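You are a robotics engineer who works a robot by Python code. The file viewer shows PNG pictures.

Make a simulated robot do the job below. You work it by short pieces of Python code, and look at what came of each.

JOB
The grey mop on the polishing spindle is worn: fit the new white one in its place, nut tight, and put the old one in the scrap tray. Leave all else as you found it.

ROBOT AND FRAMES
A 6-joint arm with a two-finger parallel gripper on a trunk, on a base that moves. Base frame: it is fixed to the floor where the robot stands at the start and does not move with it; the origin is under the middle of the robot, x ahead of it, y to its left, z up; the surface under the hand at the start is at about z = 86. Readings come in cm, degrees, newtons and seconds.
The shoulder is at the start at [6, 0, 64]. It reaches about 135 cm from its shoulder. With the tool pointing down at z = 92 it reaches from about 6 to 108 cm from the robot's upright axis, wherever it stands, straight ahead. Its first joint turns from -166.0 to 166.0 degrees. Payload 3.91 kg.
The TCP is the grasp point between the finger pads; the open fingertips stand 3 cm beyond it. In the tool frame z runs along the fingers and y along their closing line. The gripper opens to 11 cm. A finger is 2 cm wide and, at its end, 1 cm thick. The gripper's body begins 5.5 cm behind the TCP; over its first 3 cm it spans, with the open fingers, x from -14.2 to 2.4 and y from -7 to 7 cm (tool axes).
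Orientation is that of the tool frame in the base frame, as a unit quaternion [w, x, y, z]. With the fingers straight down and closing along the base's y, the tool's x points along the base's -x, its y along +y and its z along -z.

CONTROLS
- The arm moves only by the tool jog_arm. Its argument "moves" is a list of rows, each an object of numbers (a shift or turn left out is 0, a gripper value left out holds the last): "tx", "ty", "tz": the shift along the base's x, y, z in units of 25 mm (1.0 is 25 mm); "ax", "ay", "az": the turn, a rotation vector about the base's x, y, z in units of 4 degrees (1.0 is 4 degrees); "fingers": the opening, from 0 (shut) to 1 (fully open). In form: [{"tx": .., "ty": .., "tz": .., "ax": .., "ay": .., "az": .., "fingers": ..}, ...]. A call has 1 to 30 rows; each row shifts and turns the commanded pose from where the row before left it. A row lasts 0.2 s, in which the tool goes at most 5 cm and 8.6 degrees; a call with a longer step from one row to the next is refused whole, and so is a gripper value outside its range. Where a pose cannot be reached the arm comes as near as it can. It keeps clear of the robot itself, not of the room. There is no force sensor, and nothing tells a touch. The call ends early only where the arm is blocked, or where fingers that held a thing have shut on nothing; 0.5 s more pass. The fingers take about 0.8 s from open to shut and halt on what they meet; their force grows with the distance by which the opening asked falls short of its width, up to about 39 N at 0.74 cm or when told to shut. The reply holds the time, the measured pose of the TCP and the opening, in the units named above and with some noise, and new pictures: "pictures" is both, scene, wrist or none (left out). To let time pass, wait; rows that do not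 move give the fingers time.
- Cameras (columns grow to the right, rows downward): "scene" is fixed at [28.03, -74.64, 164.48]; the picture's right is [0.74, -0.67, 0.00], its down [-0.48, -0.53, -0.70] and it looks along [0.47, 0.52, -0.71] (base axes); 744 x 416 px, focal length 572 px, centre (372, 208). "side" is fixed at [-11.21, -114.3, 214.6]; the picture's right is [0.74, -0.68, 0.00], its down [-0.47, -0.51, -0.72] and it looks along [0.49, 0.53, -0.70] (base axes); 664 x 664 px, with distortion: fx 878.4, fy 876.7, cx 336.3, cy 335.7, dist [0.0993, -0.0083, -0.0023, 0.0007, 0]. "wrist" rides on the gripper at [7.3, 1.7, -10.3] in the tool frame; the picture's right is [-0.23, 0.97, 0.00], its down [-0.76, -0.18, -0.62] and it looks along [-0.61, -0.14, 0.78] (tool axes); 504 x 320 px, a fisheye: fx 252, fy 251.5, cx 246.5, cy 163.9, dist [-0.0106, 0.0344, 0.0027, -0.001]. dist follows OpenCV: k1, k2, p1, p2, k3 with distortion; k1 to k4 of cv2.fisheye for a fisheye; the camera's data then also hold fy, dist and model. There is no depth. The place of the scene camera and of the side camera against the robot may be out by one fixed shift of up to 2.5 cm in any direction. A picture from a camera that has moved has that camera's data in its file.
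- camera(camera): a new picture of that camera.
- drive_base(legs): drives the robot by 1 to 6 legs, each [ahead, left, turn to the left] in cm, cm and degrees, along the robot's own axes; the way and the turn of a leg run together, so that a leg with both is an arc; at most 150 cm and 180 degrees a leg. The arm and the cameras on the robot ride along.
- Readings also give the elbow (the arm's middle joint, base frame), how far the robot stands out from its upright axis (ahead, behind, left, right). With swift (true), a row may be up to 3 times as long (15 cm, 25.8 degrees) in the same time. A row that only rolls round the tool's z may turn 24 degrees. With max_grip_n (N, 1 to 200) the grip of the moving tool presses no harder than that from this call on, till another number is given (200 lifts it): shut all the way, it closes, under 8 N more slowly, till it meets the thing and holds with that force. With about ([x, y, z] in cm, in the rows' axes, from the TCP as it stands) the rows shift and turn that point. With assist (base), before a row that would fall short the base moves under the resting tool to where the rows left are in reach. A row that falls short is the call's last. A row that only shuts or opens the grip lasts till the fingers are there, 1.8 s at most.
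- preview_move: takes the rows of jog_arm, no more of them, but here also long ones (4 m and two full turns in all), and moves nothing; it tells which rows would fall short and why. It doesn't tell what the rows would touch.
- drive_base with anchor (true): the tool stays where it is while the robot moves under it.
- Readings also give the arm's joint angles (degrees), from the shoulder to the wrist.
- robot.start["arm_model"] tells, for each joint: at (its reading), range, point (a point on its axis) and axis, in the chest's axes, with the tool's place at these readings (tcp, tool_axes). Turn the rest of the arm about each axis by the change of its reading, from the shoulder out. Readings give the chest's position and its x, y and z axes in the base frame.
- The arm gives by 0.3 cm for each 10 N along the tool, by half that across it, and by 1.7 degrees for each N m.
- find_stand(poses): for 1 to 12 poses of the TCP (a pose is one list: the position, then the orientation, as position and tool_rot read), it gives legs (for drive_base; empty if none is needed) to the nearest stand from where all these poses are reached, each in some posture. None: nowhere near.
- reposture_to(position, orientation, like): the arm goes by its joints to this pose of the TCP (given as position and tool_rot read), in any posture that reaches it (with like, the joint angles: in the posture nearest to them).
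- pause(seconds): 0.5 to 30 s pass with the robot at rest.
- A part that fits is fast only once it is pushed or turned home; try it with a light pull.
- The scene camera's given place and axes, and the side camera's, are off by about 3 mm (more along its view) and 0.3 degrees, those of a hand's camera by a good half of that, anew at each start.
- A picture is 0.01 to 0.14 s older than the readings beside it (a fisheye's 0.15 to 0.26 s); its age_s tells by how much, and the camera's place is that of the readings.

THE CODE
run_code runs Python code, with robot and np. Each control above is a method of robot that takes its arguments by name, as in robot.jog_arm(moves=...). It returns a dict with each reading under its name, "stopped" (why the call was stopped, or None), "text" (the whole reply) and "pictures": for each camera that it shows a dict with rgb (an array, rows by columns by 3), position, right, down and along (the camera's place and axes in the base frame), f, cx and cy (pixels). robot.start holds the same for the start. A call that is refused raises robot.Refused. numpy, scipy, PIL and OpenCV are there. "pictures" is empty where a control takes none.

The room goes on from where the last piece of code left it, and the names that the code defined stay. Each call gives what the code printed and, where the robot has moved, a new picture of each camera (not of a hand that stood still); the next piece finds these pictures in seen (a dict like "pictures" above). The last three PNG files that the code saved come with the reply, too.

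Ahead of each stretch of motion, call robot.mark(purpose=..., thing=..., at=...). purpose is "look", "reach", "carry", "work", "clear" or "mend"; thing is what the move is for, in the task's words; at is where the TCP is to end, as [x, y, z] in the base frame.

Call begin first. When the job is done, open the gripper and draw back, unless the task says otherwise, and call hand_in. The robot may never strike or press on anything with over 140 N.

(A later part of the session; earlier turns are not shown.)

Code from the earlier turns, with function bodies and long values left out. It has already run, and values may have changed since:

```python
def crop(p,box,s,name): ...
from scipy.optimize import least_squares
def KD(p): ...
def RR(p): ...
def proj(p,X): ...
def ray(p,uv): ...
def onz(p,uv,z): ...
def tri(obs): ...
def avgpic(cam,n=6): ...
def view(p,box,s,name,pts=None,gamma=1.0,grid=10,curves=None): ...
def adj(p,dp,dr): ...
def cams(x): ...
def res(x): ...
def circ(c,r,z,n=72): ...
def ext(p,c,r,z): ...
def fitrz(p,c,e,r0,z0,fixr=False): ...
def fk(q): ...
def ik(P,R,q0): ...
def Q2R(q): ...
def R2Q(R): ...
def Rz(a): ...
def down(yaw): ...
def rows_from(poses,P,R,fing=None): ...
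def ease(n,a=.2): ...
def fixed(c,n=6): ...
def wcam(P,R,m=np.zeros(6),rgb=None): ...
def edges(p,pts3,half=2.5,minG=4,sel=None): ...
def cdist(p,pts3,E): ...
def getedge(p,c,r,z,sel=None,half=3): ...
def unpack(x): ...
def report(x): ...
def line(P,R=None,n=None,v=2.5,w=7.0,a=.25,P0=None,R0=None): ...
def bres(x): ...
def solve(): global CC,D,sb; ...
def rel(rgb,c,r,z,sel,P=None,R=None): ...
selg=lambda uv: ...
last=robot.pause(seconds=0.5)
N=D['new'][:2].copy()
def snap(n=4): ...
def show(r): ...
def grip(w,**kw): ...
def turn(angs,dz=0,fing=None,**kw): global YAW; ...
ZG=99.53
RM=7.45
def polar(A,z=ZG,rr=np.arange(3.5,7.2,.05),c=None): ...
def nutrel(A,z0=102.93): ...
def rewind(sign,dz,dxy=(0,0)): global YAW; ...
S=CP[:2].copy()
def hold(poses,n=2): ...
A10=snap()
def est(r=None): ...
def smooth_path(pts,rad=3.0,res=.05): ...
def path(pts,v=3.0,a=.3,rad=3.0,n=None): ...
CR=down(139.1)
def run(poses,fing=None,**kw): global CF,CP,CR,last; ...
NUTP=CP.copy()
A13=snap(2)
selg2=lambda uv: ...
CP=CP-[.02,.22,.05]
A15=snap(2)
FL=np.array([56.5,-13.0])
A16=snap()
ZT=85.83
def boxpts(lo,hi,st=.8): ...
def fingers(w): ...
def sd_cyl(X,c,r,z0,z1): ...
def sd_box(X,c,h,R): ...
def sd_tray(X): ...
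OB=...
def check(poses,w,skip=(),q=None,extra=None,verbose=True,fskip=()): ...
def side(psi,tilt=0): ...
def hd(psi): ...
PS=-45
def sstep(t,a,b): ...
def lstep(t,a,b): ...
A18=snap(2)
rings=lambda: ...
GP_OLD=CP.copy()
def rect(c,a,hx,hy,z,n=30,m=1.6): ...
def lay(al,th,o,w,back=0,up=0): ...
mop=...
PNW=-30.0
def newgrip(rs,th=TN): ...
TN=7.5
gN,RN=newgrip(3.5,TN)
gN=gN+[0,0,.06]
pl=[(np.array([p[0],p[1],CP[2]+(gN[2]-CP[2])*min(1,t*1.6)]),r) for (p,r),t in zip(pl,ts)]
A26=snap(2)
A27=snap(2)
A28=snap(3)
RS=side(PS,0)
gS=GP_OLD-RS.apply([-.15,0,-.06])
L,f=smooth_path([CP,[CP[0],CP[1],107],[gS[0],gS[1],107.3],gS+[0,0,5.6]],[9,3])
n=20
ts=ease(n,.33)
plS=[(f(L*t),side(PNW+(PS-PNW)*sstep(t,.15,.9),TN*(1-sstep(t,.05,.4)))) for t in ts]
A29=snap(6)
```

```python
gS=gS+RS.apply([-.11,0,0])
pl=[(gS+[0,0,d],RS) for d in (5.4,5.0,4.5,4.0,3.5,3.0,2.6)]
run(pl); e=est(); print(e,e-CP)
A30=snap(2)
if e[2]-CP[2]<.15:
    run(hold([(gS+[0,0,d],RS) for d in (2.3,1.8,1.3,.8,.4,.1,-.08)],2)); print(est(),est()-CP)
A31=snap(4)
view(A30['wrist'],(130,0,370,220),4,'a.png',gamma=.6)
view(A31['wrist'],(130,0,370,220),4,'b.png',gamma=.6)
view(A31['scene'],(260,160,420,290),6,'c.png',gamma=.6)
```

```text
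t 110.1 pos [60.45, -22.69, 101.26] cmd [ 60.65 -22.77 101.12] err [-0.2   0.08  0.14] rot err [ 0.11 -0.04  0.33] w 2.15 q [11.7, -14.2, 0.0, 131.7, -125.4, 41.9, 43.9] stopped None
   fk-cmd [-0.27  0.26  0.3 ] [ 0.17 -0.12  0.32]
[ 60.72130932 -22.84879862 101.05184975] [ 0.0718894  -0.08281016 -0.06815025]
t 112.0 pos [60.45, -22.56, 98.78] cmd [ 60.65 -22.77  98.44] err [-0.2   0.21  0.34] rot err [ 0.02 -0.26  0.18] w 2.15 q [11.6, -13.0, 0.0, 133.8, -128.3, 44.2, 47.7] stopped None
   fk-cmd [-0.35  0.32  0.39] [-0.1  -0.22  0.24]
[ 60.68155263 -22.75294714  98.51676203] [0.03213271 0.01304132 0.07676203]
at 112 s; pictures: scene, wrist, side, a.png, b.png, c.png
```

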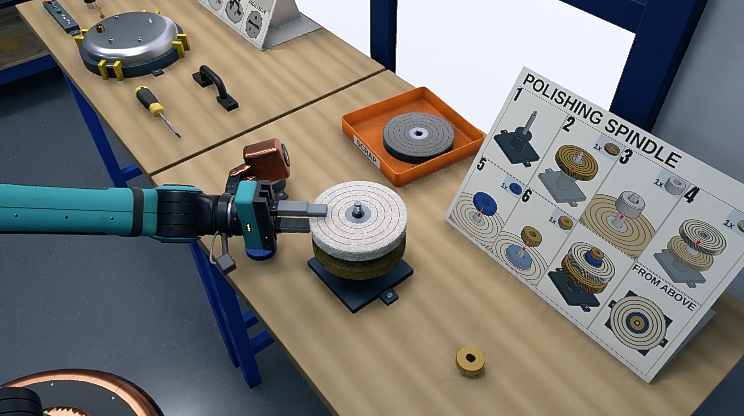

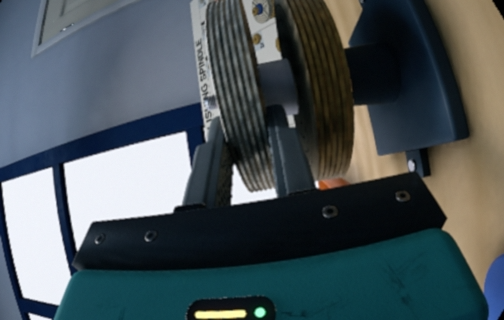

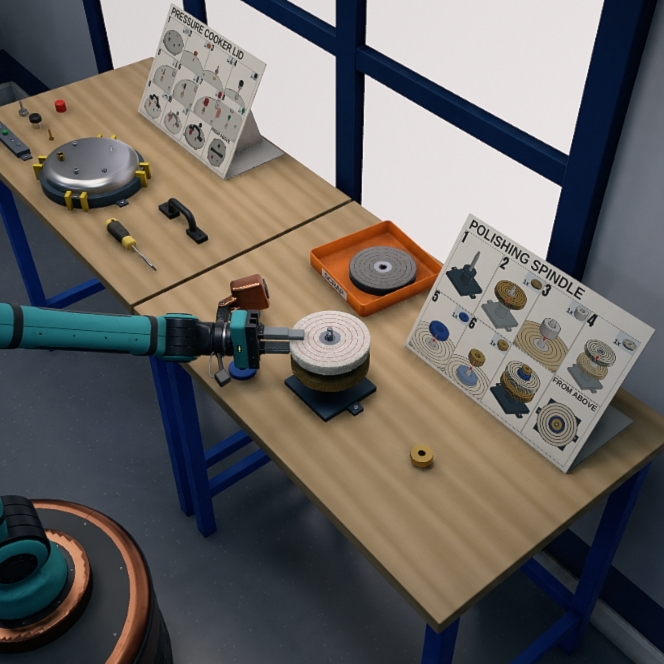

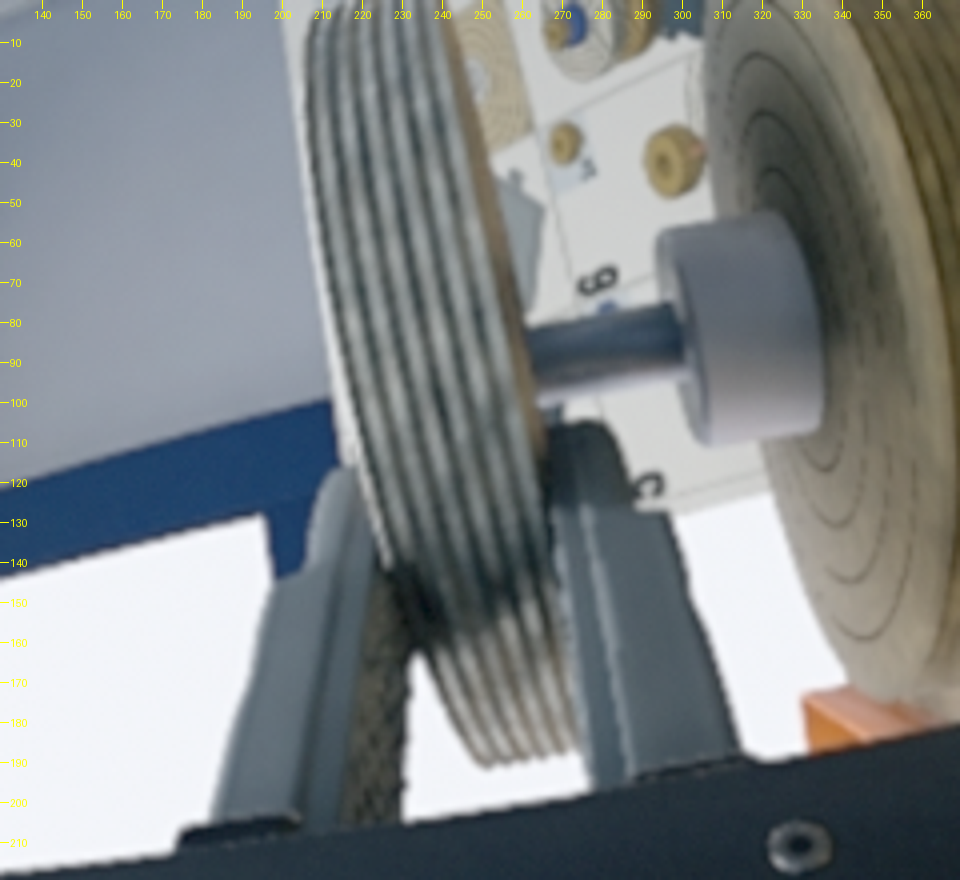

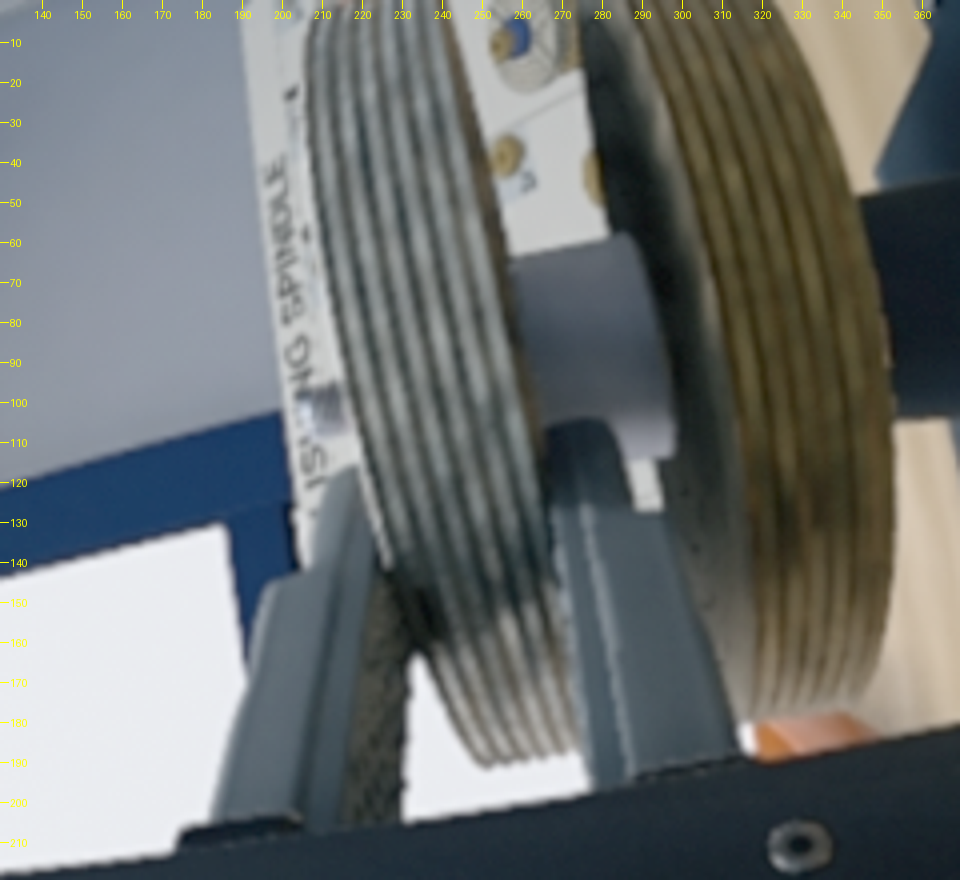

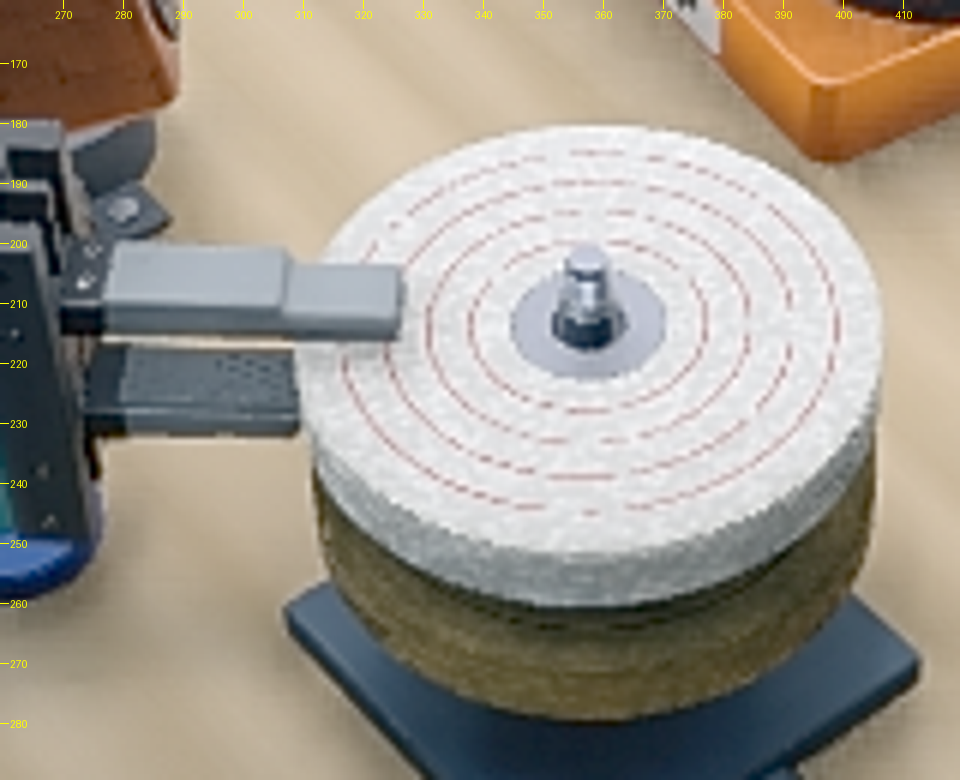

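```python
OB['new']=lambda X:sd_cyl(X,S,7.5,97.4,99.6)
robot.mark(purpose='clear',thing='new white mop',at=(CP-hd(PS)*5).round(1).tolist())
grip(3.4)
A32=snap(2)
Pb=CP-hd(PS)*6.5+[0,0,.08]
L,f=smooth_path([CP,Pb,[*FL,98.6],[*FL,90.3]],[2,4.5]); n=24; ts=ease(n,.2)
print(L)
i0=[i for i,t in enumerate(ts) if t*L>4.2][0]
rr=np.r_[np.zeros(i0),ease(n-i0-2,.2),1,1]
plB=[(f(L*t),side(PS,90*b)) for t,b in zip(ts,rr)]; fw=list(3.4+3.6*sstep(rr,.1,.7))
check(plB,fw)
robot.mark(purpose='reach',thing='blue flange',at=[*FL,89.0])
run(hold(plB,2),fw+fw[-1:]*2); YAW=45; print(est())
A33=snap()
selall=lambda uv:uv[1]>105
for A,z in ((A18,87.05),(A33,87.05)): print(A['P'],getedge(A['wrist'],FL,2.75,z,selall,half=5)[1],rel(A['wrist']['rgb'],FL,2.77,z,selall,A['P'],A['R']))
view(A33['wrist'],(150,30,350,190),5,'a.png',gamma=.7,pts=circ(FL,2.77,87.05))
view(A33['scene'],(210,160,420,290),5,'b.png',gamma=.7,pts=circ(S,RM,99.55))
```

```text
t 112.7 pos [60.36, -22.42, 98.5] cmd [ 60.65 -22.77  98.44] err [-0.29  0.35  0.06] rot err [ 0.19  0.17 -0.03] w 3.4 q [11.3, -13.0, 0.0, 133.8, -127.4, 44.4, 47.0] stopped None
   fk-cmd [-0.38  0.45  0.29] [ 0.06  0.01 -0.06]
18.464785361809042
n 24 near {('fing', 'brown'): (0.29, 0), ('fing', 'new'): (0.54, 0), ('fing', 'flange'): (0.73, 23), ('fing', 'table'): (1.47, 23), ('fing', 'plate'): (2.41, 23)}
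  q end [ 14.  -6.   0. 114.   0.  72. -59.] min [   4.  -21.    0.  114. -127.   38.  -59.] max [ 14.  -6.   0. 136.   0.  73.  47.] max step [ 2.  2.  0.  3. 15.  5. 13.]
t 118.0 pos [56.36, -12.88, 90.36] cmd [ 56.5 -13.   90.3] err [-0.14  0.12  0.06] rot err [ 0.15 -0.06  0.18] w 6.93 q [14.3, -6.2, 0.0, 114.1, 0.1, 72.1, -59.7] stopped None
   fk-cmd [-0.37  0.41  0.21] [ 0.09 -0.02  0.36]
[ 56.5497633  -12.98692405  90.14733169]
[ 56.5 -13.   89. ] [ 56.42119548 -13.04782957   2.62847289] (array([ 56.76, -12.83,  86.38]), 52)
[ 56.5 -13.   90.3] [ 56.3538351  -13.05166955   2.73147361] (array([ 56.44, -13.  ,  86.86]), 54)
at 118 s; pictures: scene, wrist, side, a.png, b.png
```

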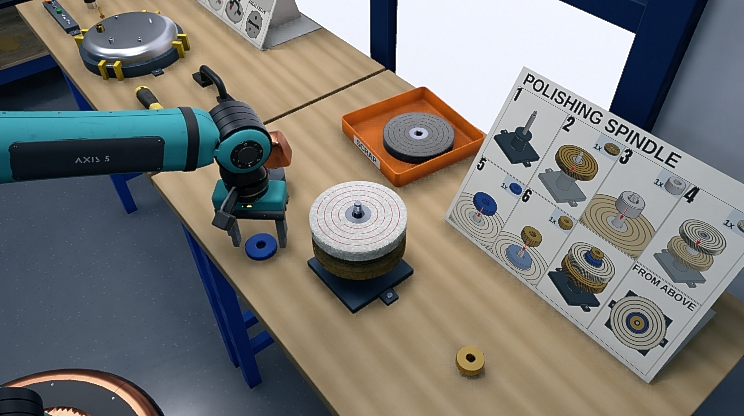

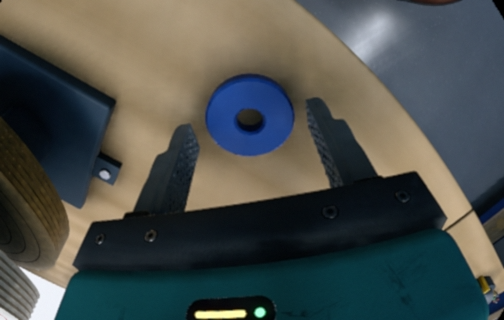

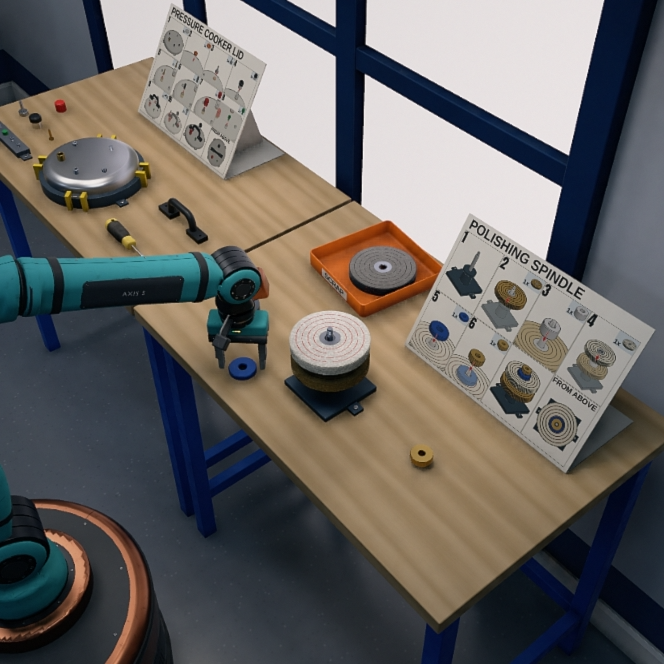

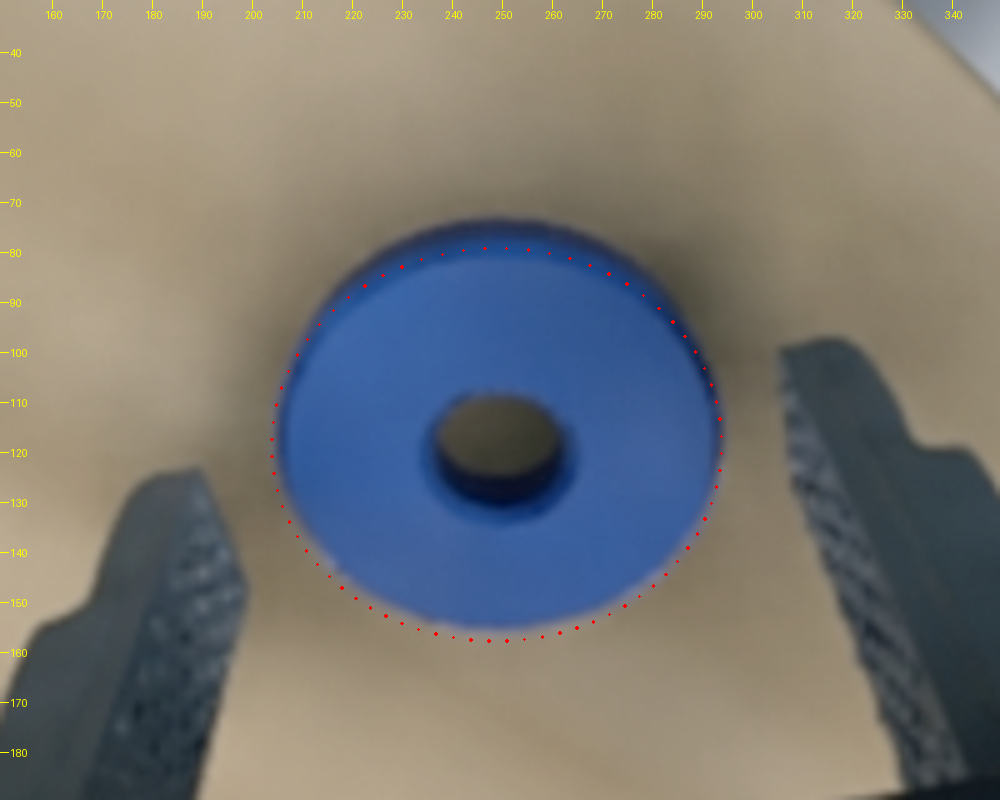

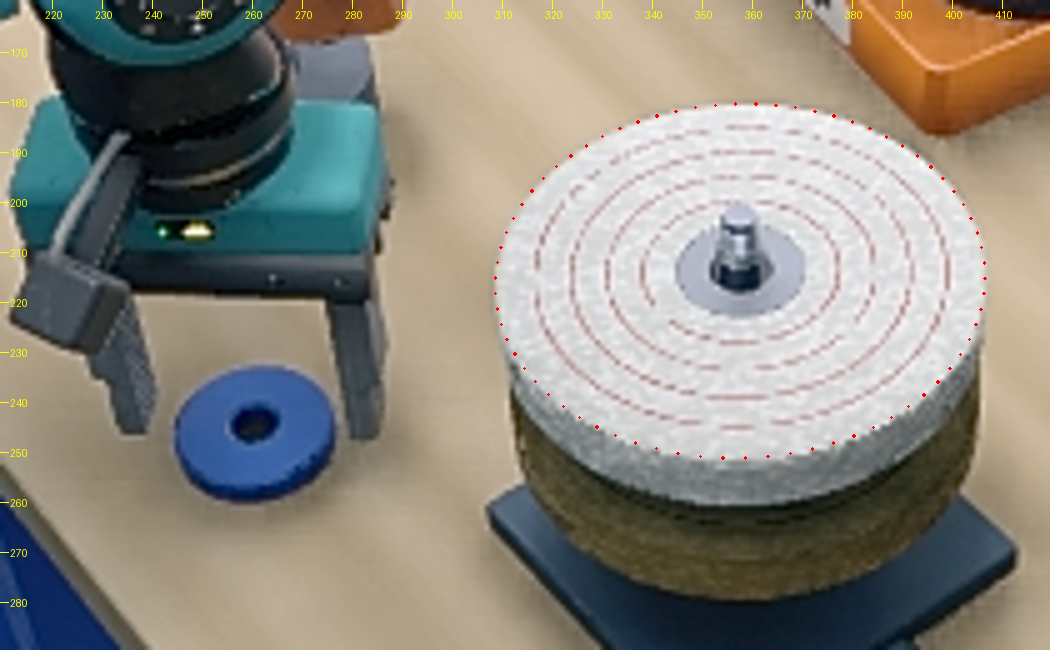

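```python
run(line([FL[0]-.03,FL[1],89.1],n=4),[6.9,6.7,6.5,6.3])
grip(0,max_grip_n=25); print(est())
robot.mark(purpose='carry',thing='blue flange',at=[*S,102.7])
pl=path([[CP[0],CP[1],107.5],[*S,107.8],[*S,106.1]],v=3.0,rad=[6,3])
check(pl,5.5,skip=['flange'])
run(hold(pl,3)); print(est())
A34=snap(6)
selw=lambda uv:uv[1]<95
print(rel(A34['wrist']['rgb'],S,RM,ZG,selw))
for A in (A16,A34):
    w=A['wrist']; E,x=getedge(w,A['P'][:2],2.75,A['P'][2]-2.05,lambda uv:uv[1]>148,half=4)
    s_=least_squares(lambda x:cdist(w,circ(x,2.72,A['P'][2]-2.05,720),E),x[:2]); print('flange in hand',np.round(s_.x-A['P'][:2],2))
view(A34['wrist'],(140,0,360,190),5,'a.png',gamma=.7,pts=circ(S,RM,ZG))
view(A34['scene'],(315,160,405,250),10,'b.png',gamma=.6,pts=circ(S,2.77,CP[2]-2.05))
```

```text
t 119.2 pos [56.25, -12.73, 89.23] cmd [ 56.47 -13.    89.1 ] err [-0.22  0.27  0.13] rot err [0.21 0.09 0.18] w 6.32 q [14.4, -5.9, 0.0, 115.1, 0.1, 70.9, -59.7] stopped None
   fk-cmd [-0.38  0.32  0.21] [0.11 0.07 0.26]
t 120.3 pos [56.23, -12.71, 89.21] cmd [ 56.47 -13.    89.1 ] err [-0.24  0.29  0.11] rot err [0.12 0.3  0.28] w 5.52 q [14.3, -5.9, 0.0, 115.1, 0.1, 71.0, -59.6] stopped None
   fk-cmd [-0.39  0.42  0.21] [0.14 0.17 0.26]
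[ 56.45767717 -12.89512361  88.9715001 ]
n 17 near {('fing', 'table'): (0.56, 0), ('fing', 'spindle'): (2.33, 16)}
  q end [ 25.   6.   0.  84.   0.  90. -70.] min [ 14.  -8.   0.  83.   0.  71. -70.] max [ 25.   6.   0. 115.   0.  91. -59.] max step [2. 2. 0. 4. 0. 3. 2.]
t 125.2 pos [65.93, -27.91, 106.3] cmd [ 66.08 -28.14 106.1 ] err [-0.15  0.23  0.2 ] rot err [0.27 0.24 0.18] w 5.52 q [25.1, 6.3, 0.0, 83.7, 0.1, 90.2, -70.3] stopped None
   fk-cmd [-0.49  0.42  0.44] [0.17 0.14 0.19]
[ 66.06494385 -28.06515825 106.12906513]
(array([ 66.16, -28.18,  99.45]), 30)
flange in hand [-0.05 -0.04]
flange in hand [-0.04  0.  ]
at 125 s; pictures: scene, wrist, side, a.png, b.png
```

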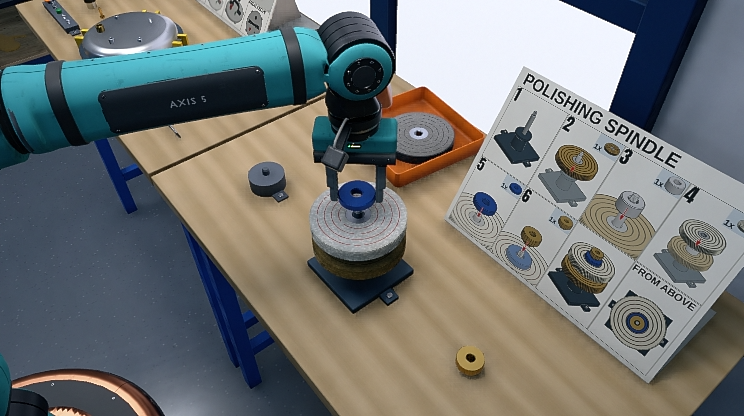

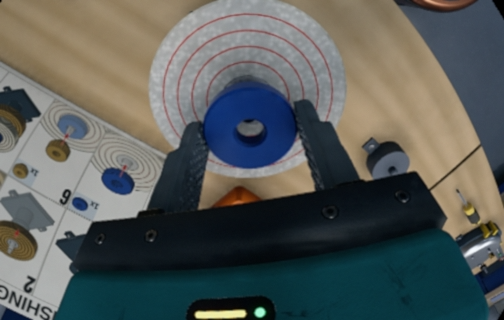

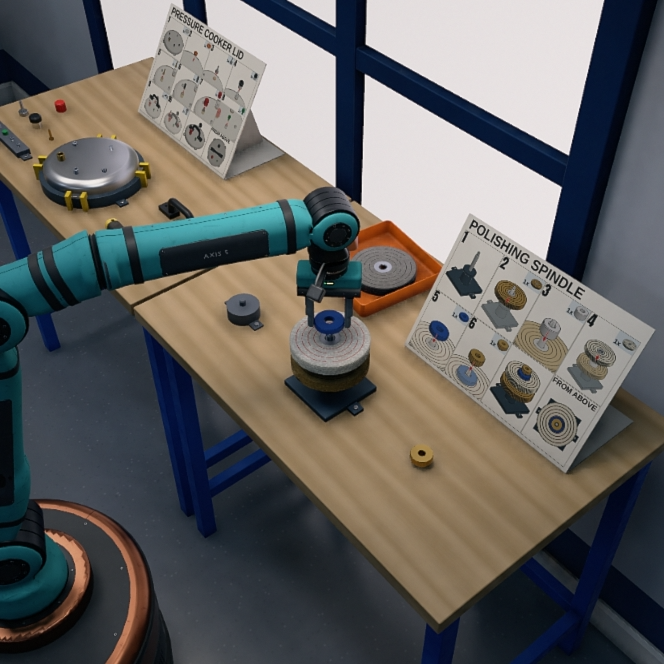

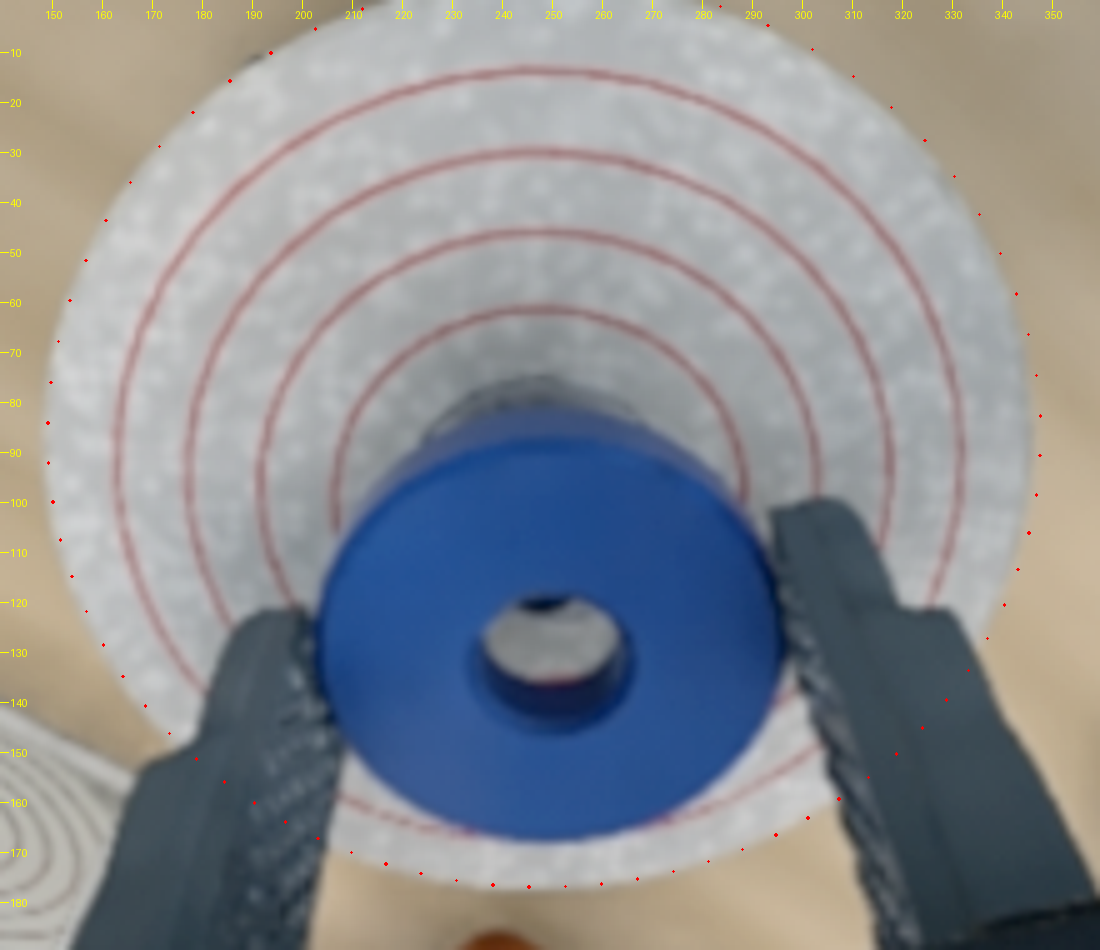

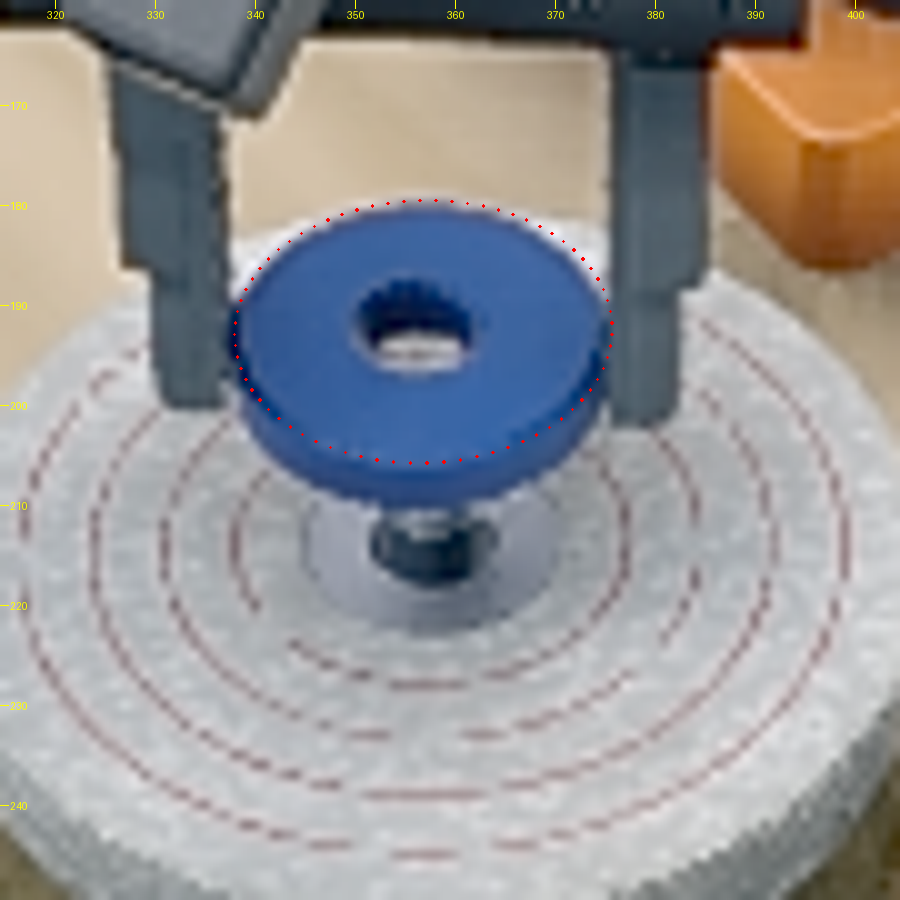

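```python
c=S+[.05,-.06]
run(hold([(np.array([*c,z]),CR) for z in (105.9,105.4,104.8,104.2,103.6,103.1,102.75,102.58)],2)); print(est())
A35=snap(4); print(rel(A35['wrist']['rgb'],S,RM,ZG,selw))
view(A35['wrist'],(150,30,350,190),5,'a.png',gamma=.7)
view(A35['scene'],(325,180,395,240),12,'b.png',gamma=.6)
view(A15['scene'],(325,180,395,240),12,'c.png',gamma=.6)
```

```text
t 127.2 pos [65.99, -27.96, 102.93] cmd [ 66.13 -28.2  102.58] err [-0.14  0.24  0.35] rot err [0.08 0.41 0.28] w 5.52 q [25.0, 6.2, 0.0, 87.2, -0.1, 86.7, -70.3] stopped None
   fk-cmd [-0.42  0.47  0.72] [-0.05  0.13  0.29]
[ 66.15472246 -28.09416768 102.82697522]
(array([ 66.17, -28.21,  99.22]), 25)
at 127 s; pictures: scene, wrist, side, a.png, b.png, c.png
```

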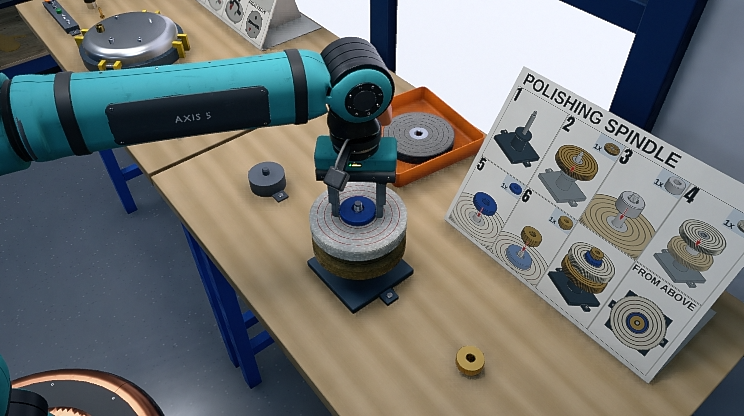

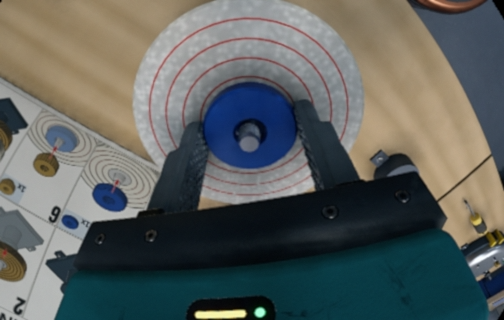

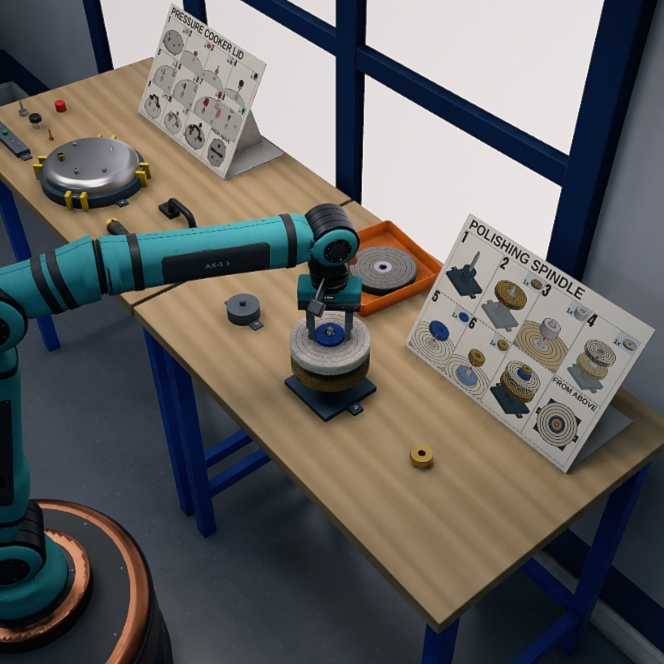

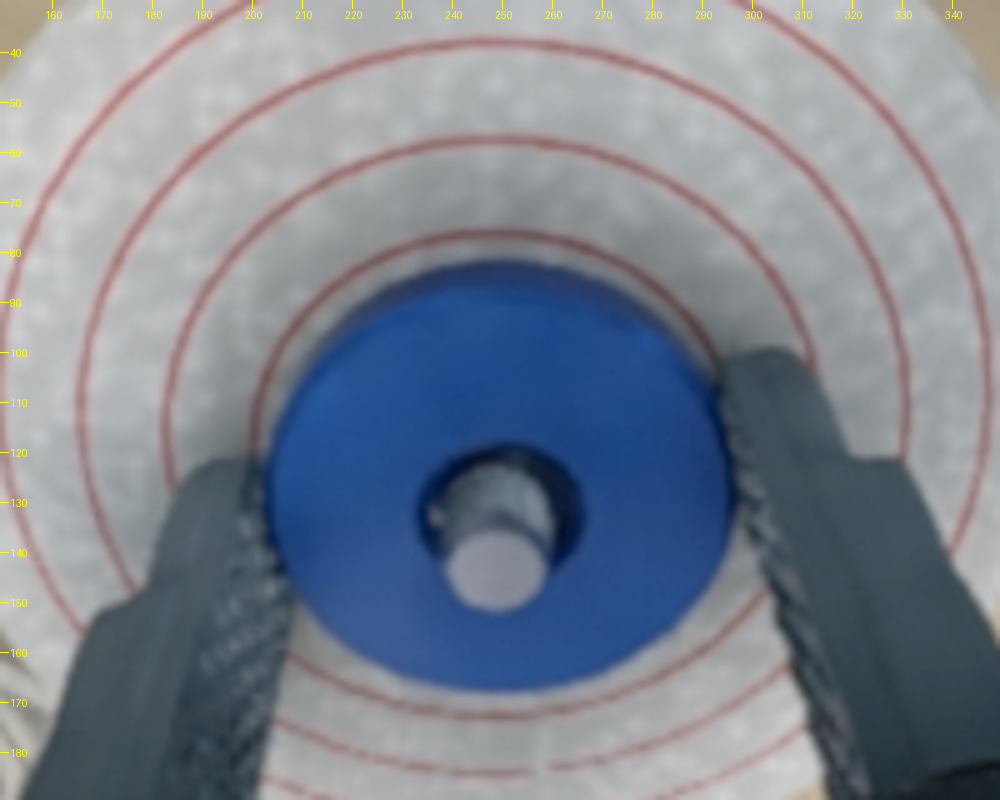

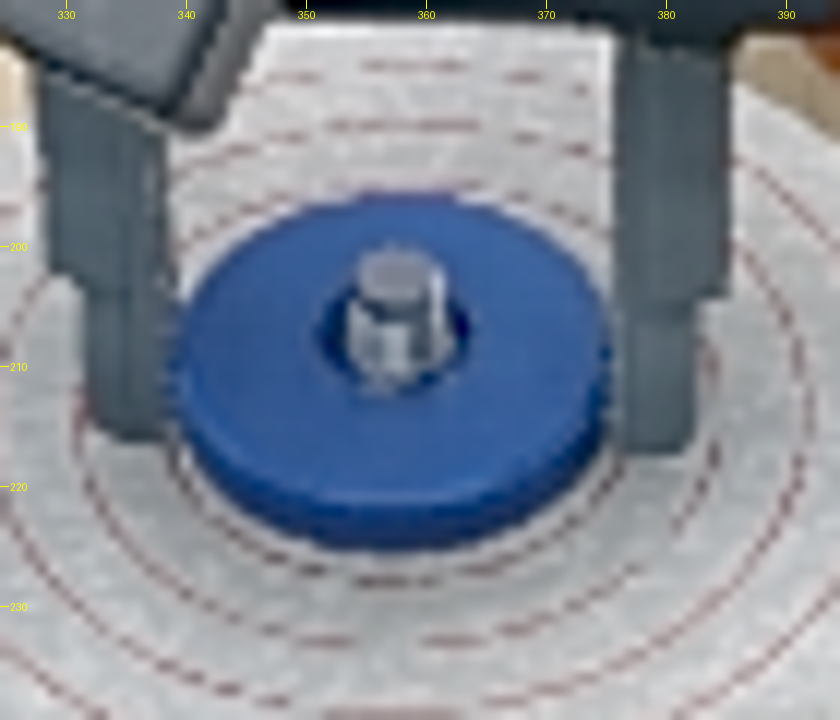

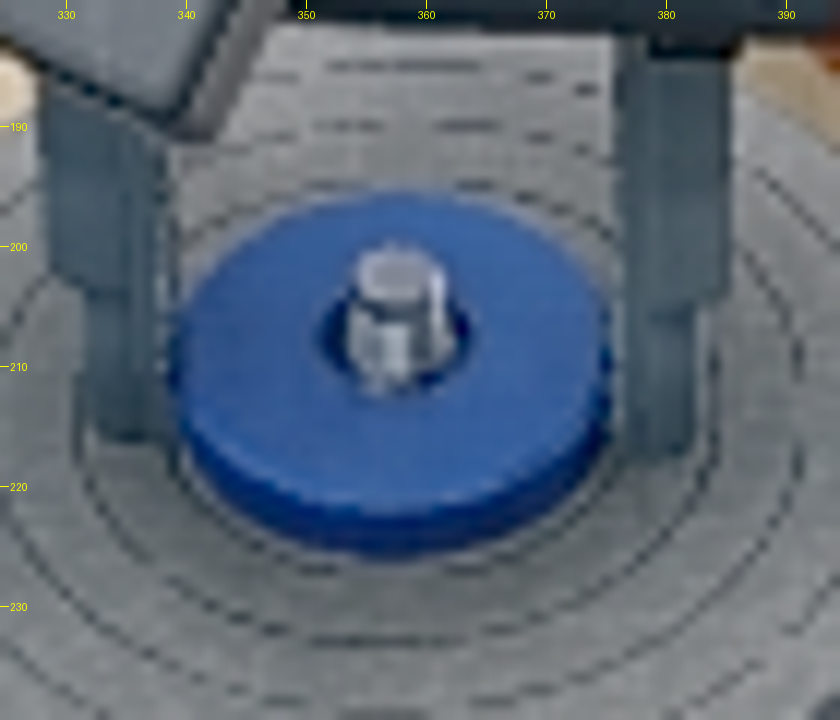

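```python
OB['flange']=lambda X:sd_cyl(X,S,2.8,99.6,100.85)
robot.mark(purpose='clear',thing='blue flange',at=[*S,107])
run([(CP+[0,0,.15],CR)]*2,[6.8,6.8])
robot.mark(purpose='reach',thing='nut',at=[NUTP[0],NUTP[1],89.2])
NP=NUTP[:2]+[.03,.03]
pl=path([[CP[0],CP[1],108],[*NP,106.5],[*NP,91.2]],v=3.0,rad=[3,7],a=.25); n=len(pl)
m=n-5; yaws=[45]+list(45+80*ease(m,.15))+[125]*4
pl=[(p,down(y)) for (p,_),y in zip(pl,yaws)]; fw=[6.8]*4+[6.0]*(n-4)
print(np.round(np.diff(yaws),1)); check(pl,fw)
run(hold(pl,2),fw+fw[-1:]*2); YAW=125; print(est())
A36=snap()
for A in (A13,A36): print(A['P'],getedge(A['wrist'],NP,2.0,87.9,lambda uv:uv[1]>proj(A['wrist'],[*NP,87.9])[0,1]-8,half=5)[1])
view(A36['wrist'],(160,30,340,180),5.5,'a.png',gamma=.7,pts=circ(NP,2.0,87.93))
```

```text
t 128.0 pos [66.02, -28.02, 102.87] cmd [ 66.13 -28.2  102.73] err [-0.11  0.18  0.14] rot err [0.14 0.55 0.28] w 6.85 q [25.0, 6.2, 0.0, 87.4, 0.0, 86.6, -70.3] stopped None
   fk-cmd [-0.43  0.52  0.38] [0.08 0.18 0.29]
[1.6 4.8 6.7 6.7 6.7 6.7 6.7 6.7 6.7 6.7 6.7 6.7 4.8 1.6 0.  0.  0.  0. ]
n 19 near {('fing', 'new'): (0.43, 0), ('fing', 'flange'): (0.52, 0), ('fing', 'nut'): (0.77, 18), ('fing', 'table'): (2.37, 18)}
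  q end [  41.   20.    0.   81.    0.   79. -166.] min [  25.    6.    0.   68.    0.   79. -166.] max [ 41.  20.   0.  87.   0.  94. -70.] max step [2. 2. 0. 3. 0. 3. 9.]
t 132.3 pos [66.08, -52.03, 91.27] cmd [ 66.13 -52.37  91.2 ] err [-0.05  0.34  0.07] rot err [-0.05 -0.1   0.23] w 5.94 q [41.0, 19.7, 0.0, 81.4, 0.1, 78.6, -166.3] stopped None
   fk-cmd [-0.44  0.68  0.55] [-0.13 -0.29  0.27]
[ 66.19234401 -52.10795233  91.22155848]
[ 66.1 -52.4  88.9] [ 66.08191969 -52.35094731   2.0186759 ]
[ 66.13 -52.37  91.2 ] [ 66.09627398 -52.6215359    1.98799647]
at 132 s; pictures: scene, wrist, side, a.png
```

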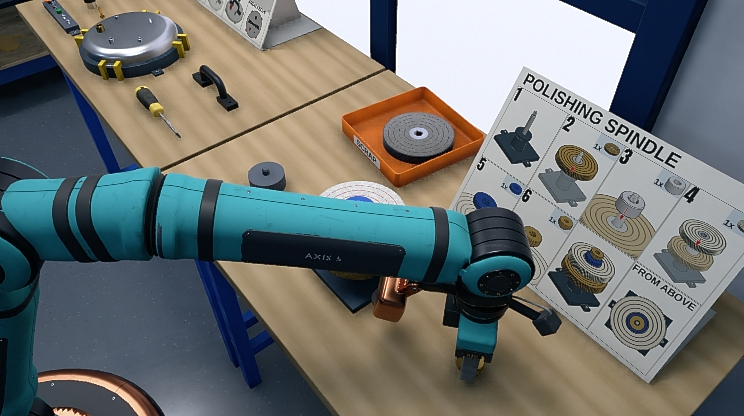

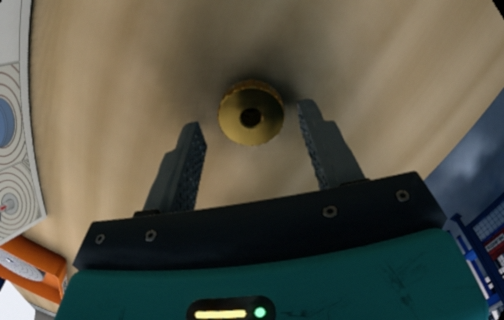

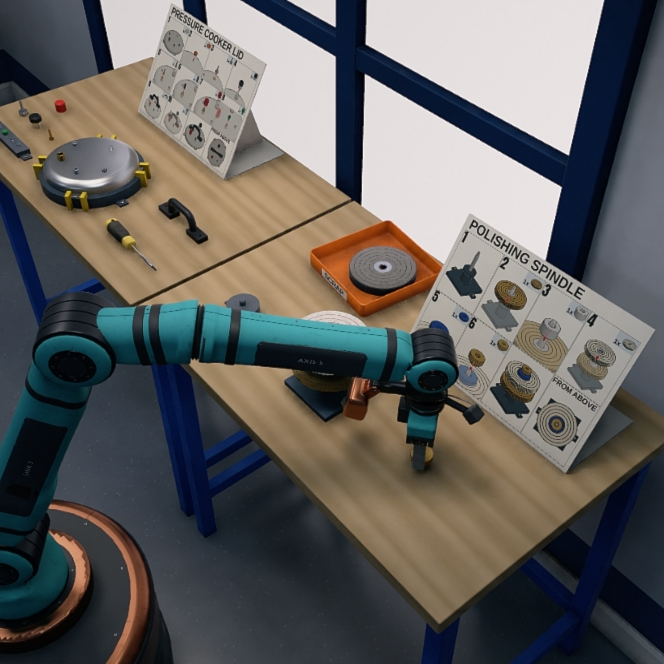

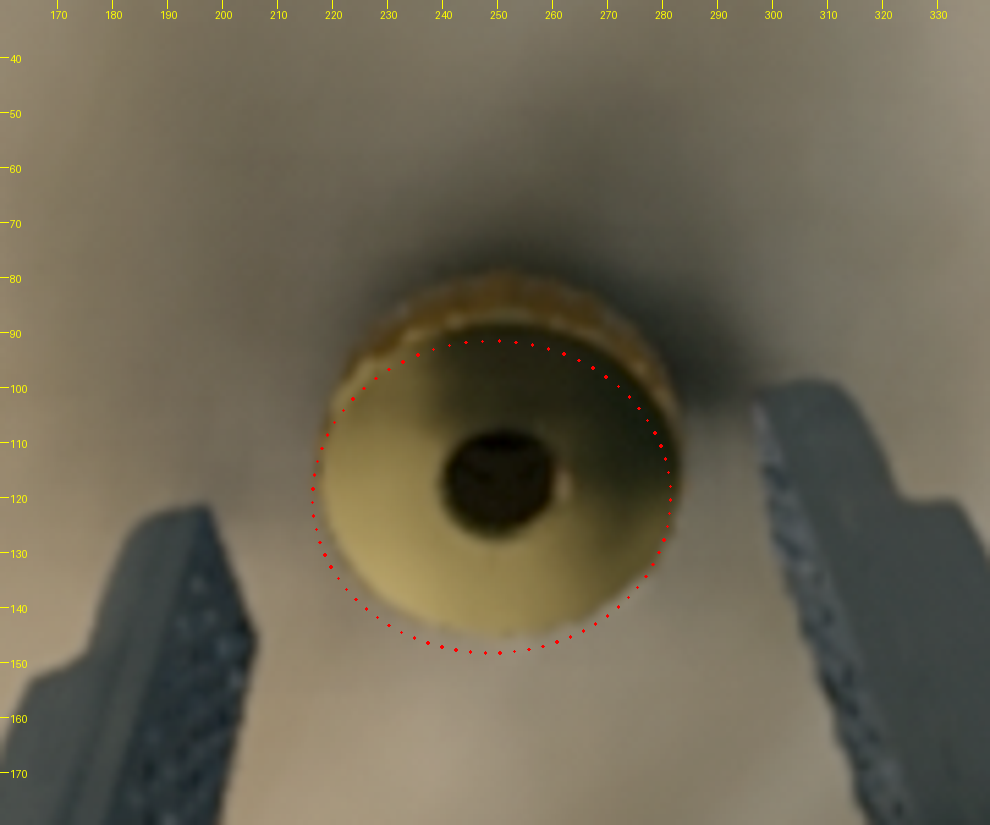

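```python
CP=CP+[.03,.25,0]
run(line([66.12,-52.37,89.25],n=4),[5.9,5.7,5.4,5.1])
grip(0,max_grip_n=200); print(est())
robot.mark(purpose='carry',thing='nut',at=[*S,105.1])
pl=path([[CP[0],CP[1],107.3],[*S,107.8],[*S,106.1]],v=3.2,rad=[6.5,3]); y0=CP[1]
pl=[(p,down(125+15*np.clip((p[1]-y0)/(S[1]-y0),0,1)**1.15)) for p,_ in pl]
check(pl,4.1,skip=['nut'])
run(hold(pl,3)); YAW=140; print(est())
A37=snap(6)
print(rel(A37['wrist']['rgb'],S,RM,ZG,selw))
def nutxy(A,dz):
    w=A['wrist']; E,x=getedge(w,A['P'][:2],2.0,A['P'][2]-dz,lambda uv:uv[1]>150,half=4)
    return np.round(least_squares(lambda x:cdist(w,circ(x,2.0,A['P'][2]-dz,720),E),x[:2]).x-A['P'][:2],2)
print('nut in hand',nutxy(A10,1.22),nutxy(A37,1.33))
view(A37['wrist'],(140,0,360,190),5,'a.png',gamma=.7,pts=circ(S,RM,ZG))
view(A37['scene'],(320,160,400,240),11,'b.png',gamma=.6,pts=circ(S,2.05,CP[2]-1.33))
```

```text
t 133.6 pos [65.96, -52.42, 89.41] cmd [ 66.12 -52.37  89.25] err [-0.16 -0.05  0.16] rot err [0.05 0.1  0.33] w 5.12 q [41.2, 20.2, 0.0, 82.7, 0.1, 76.9, -166.5] stopped None
   fk-cmd [-0.44  0.33  0.58] [-0.06 -0.21  0.27]
t 134.5 pos [65.93, -52.42, 89.42] cmd [ 66.12 -52.37  89.25] err [-0.19 -0.05  0.17] rot err [0.   0.26 0.33] w 4.09 q [41.2, 20.2, 0.0, 82.7, 0.0, 77.0, -166.5] stopped None
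   fk-cmd [-0.49  0.33  0.58] [-0.07 -0.07  0.29]
[ 66.08497505 -52.48125282  89.33336946]
n 19 near {('fing', 'table'): (0.69, 0), ('fing', 'spindle'): (1.74, 18), ('fing', 'flange'): (2.25, 18)}
  q end [  25.    6.    0.   84.    0.   90. -165.] min [  25.    6.    0.   67.    0.   77. -166.] max [  41.   20.    0.   84.    0.   94. -165.] max step [2. 2. 0. 3. 0. 3. 0.]
t 139.0 pos [65.91, -28.21, 106.24] cmd [ 66.08 -28.14 106.1 ] err [-0.17 -0.07  0.14] rot err [-0.14  0.29 -0.13] w 4.09 q [25.2, 6.3, 0.0, 83.7, -0.2, 90.0, -165.1] stopped None
   fk-cmd [-0.52  0.19  0.44] [-0.18  0.09 -0.11]
[ 66.03772075 -28.3320067  106.09905146]
(array([ 66.15, -27.98,  99.54]), 33)
nut in hand [-0.    0.05] [-0.07  0.07]
at 139 s; pictures: scene, wrist, side, a.png, b.png
```

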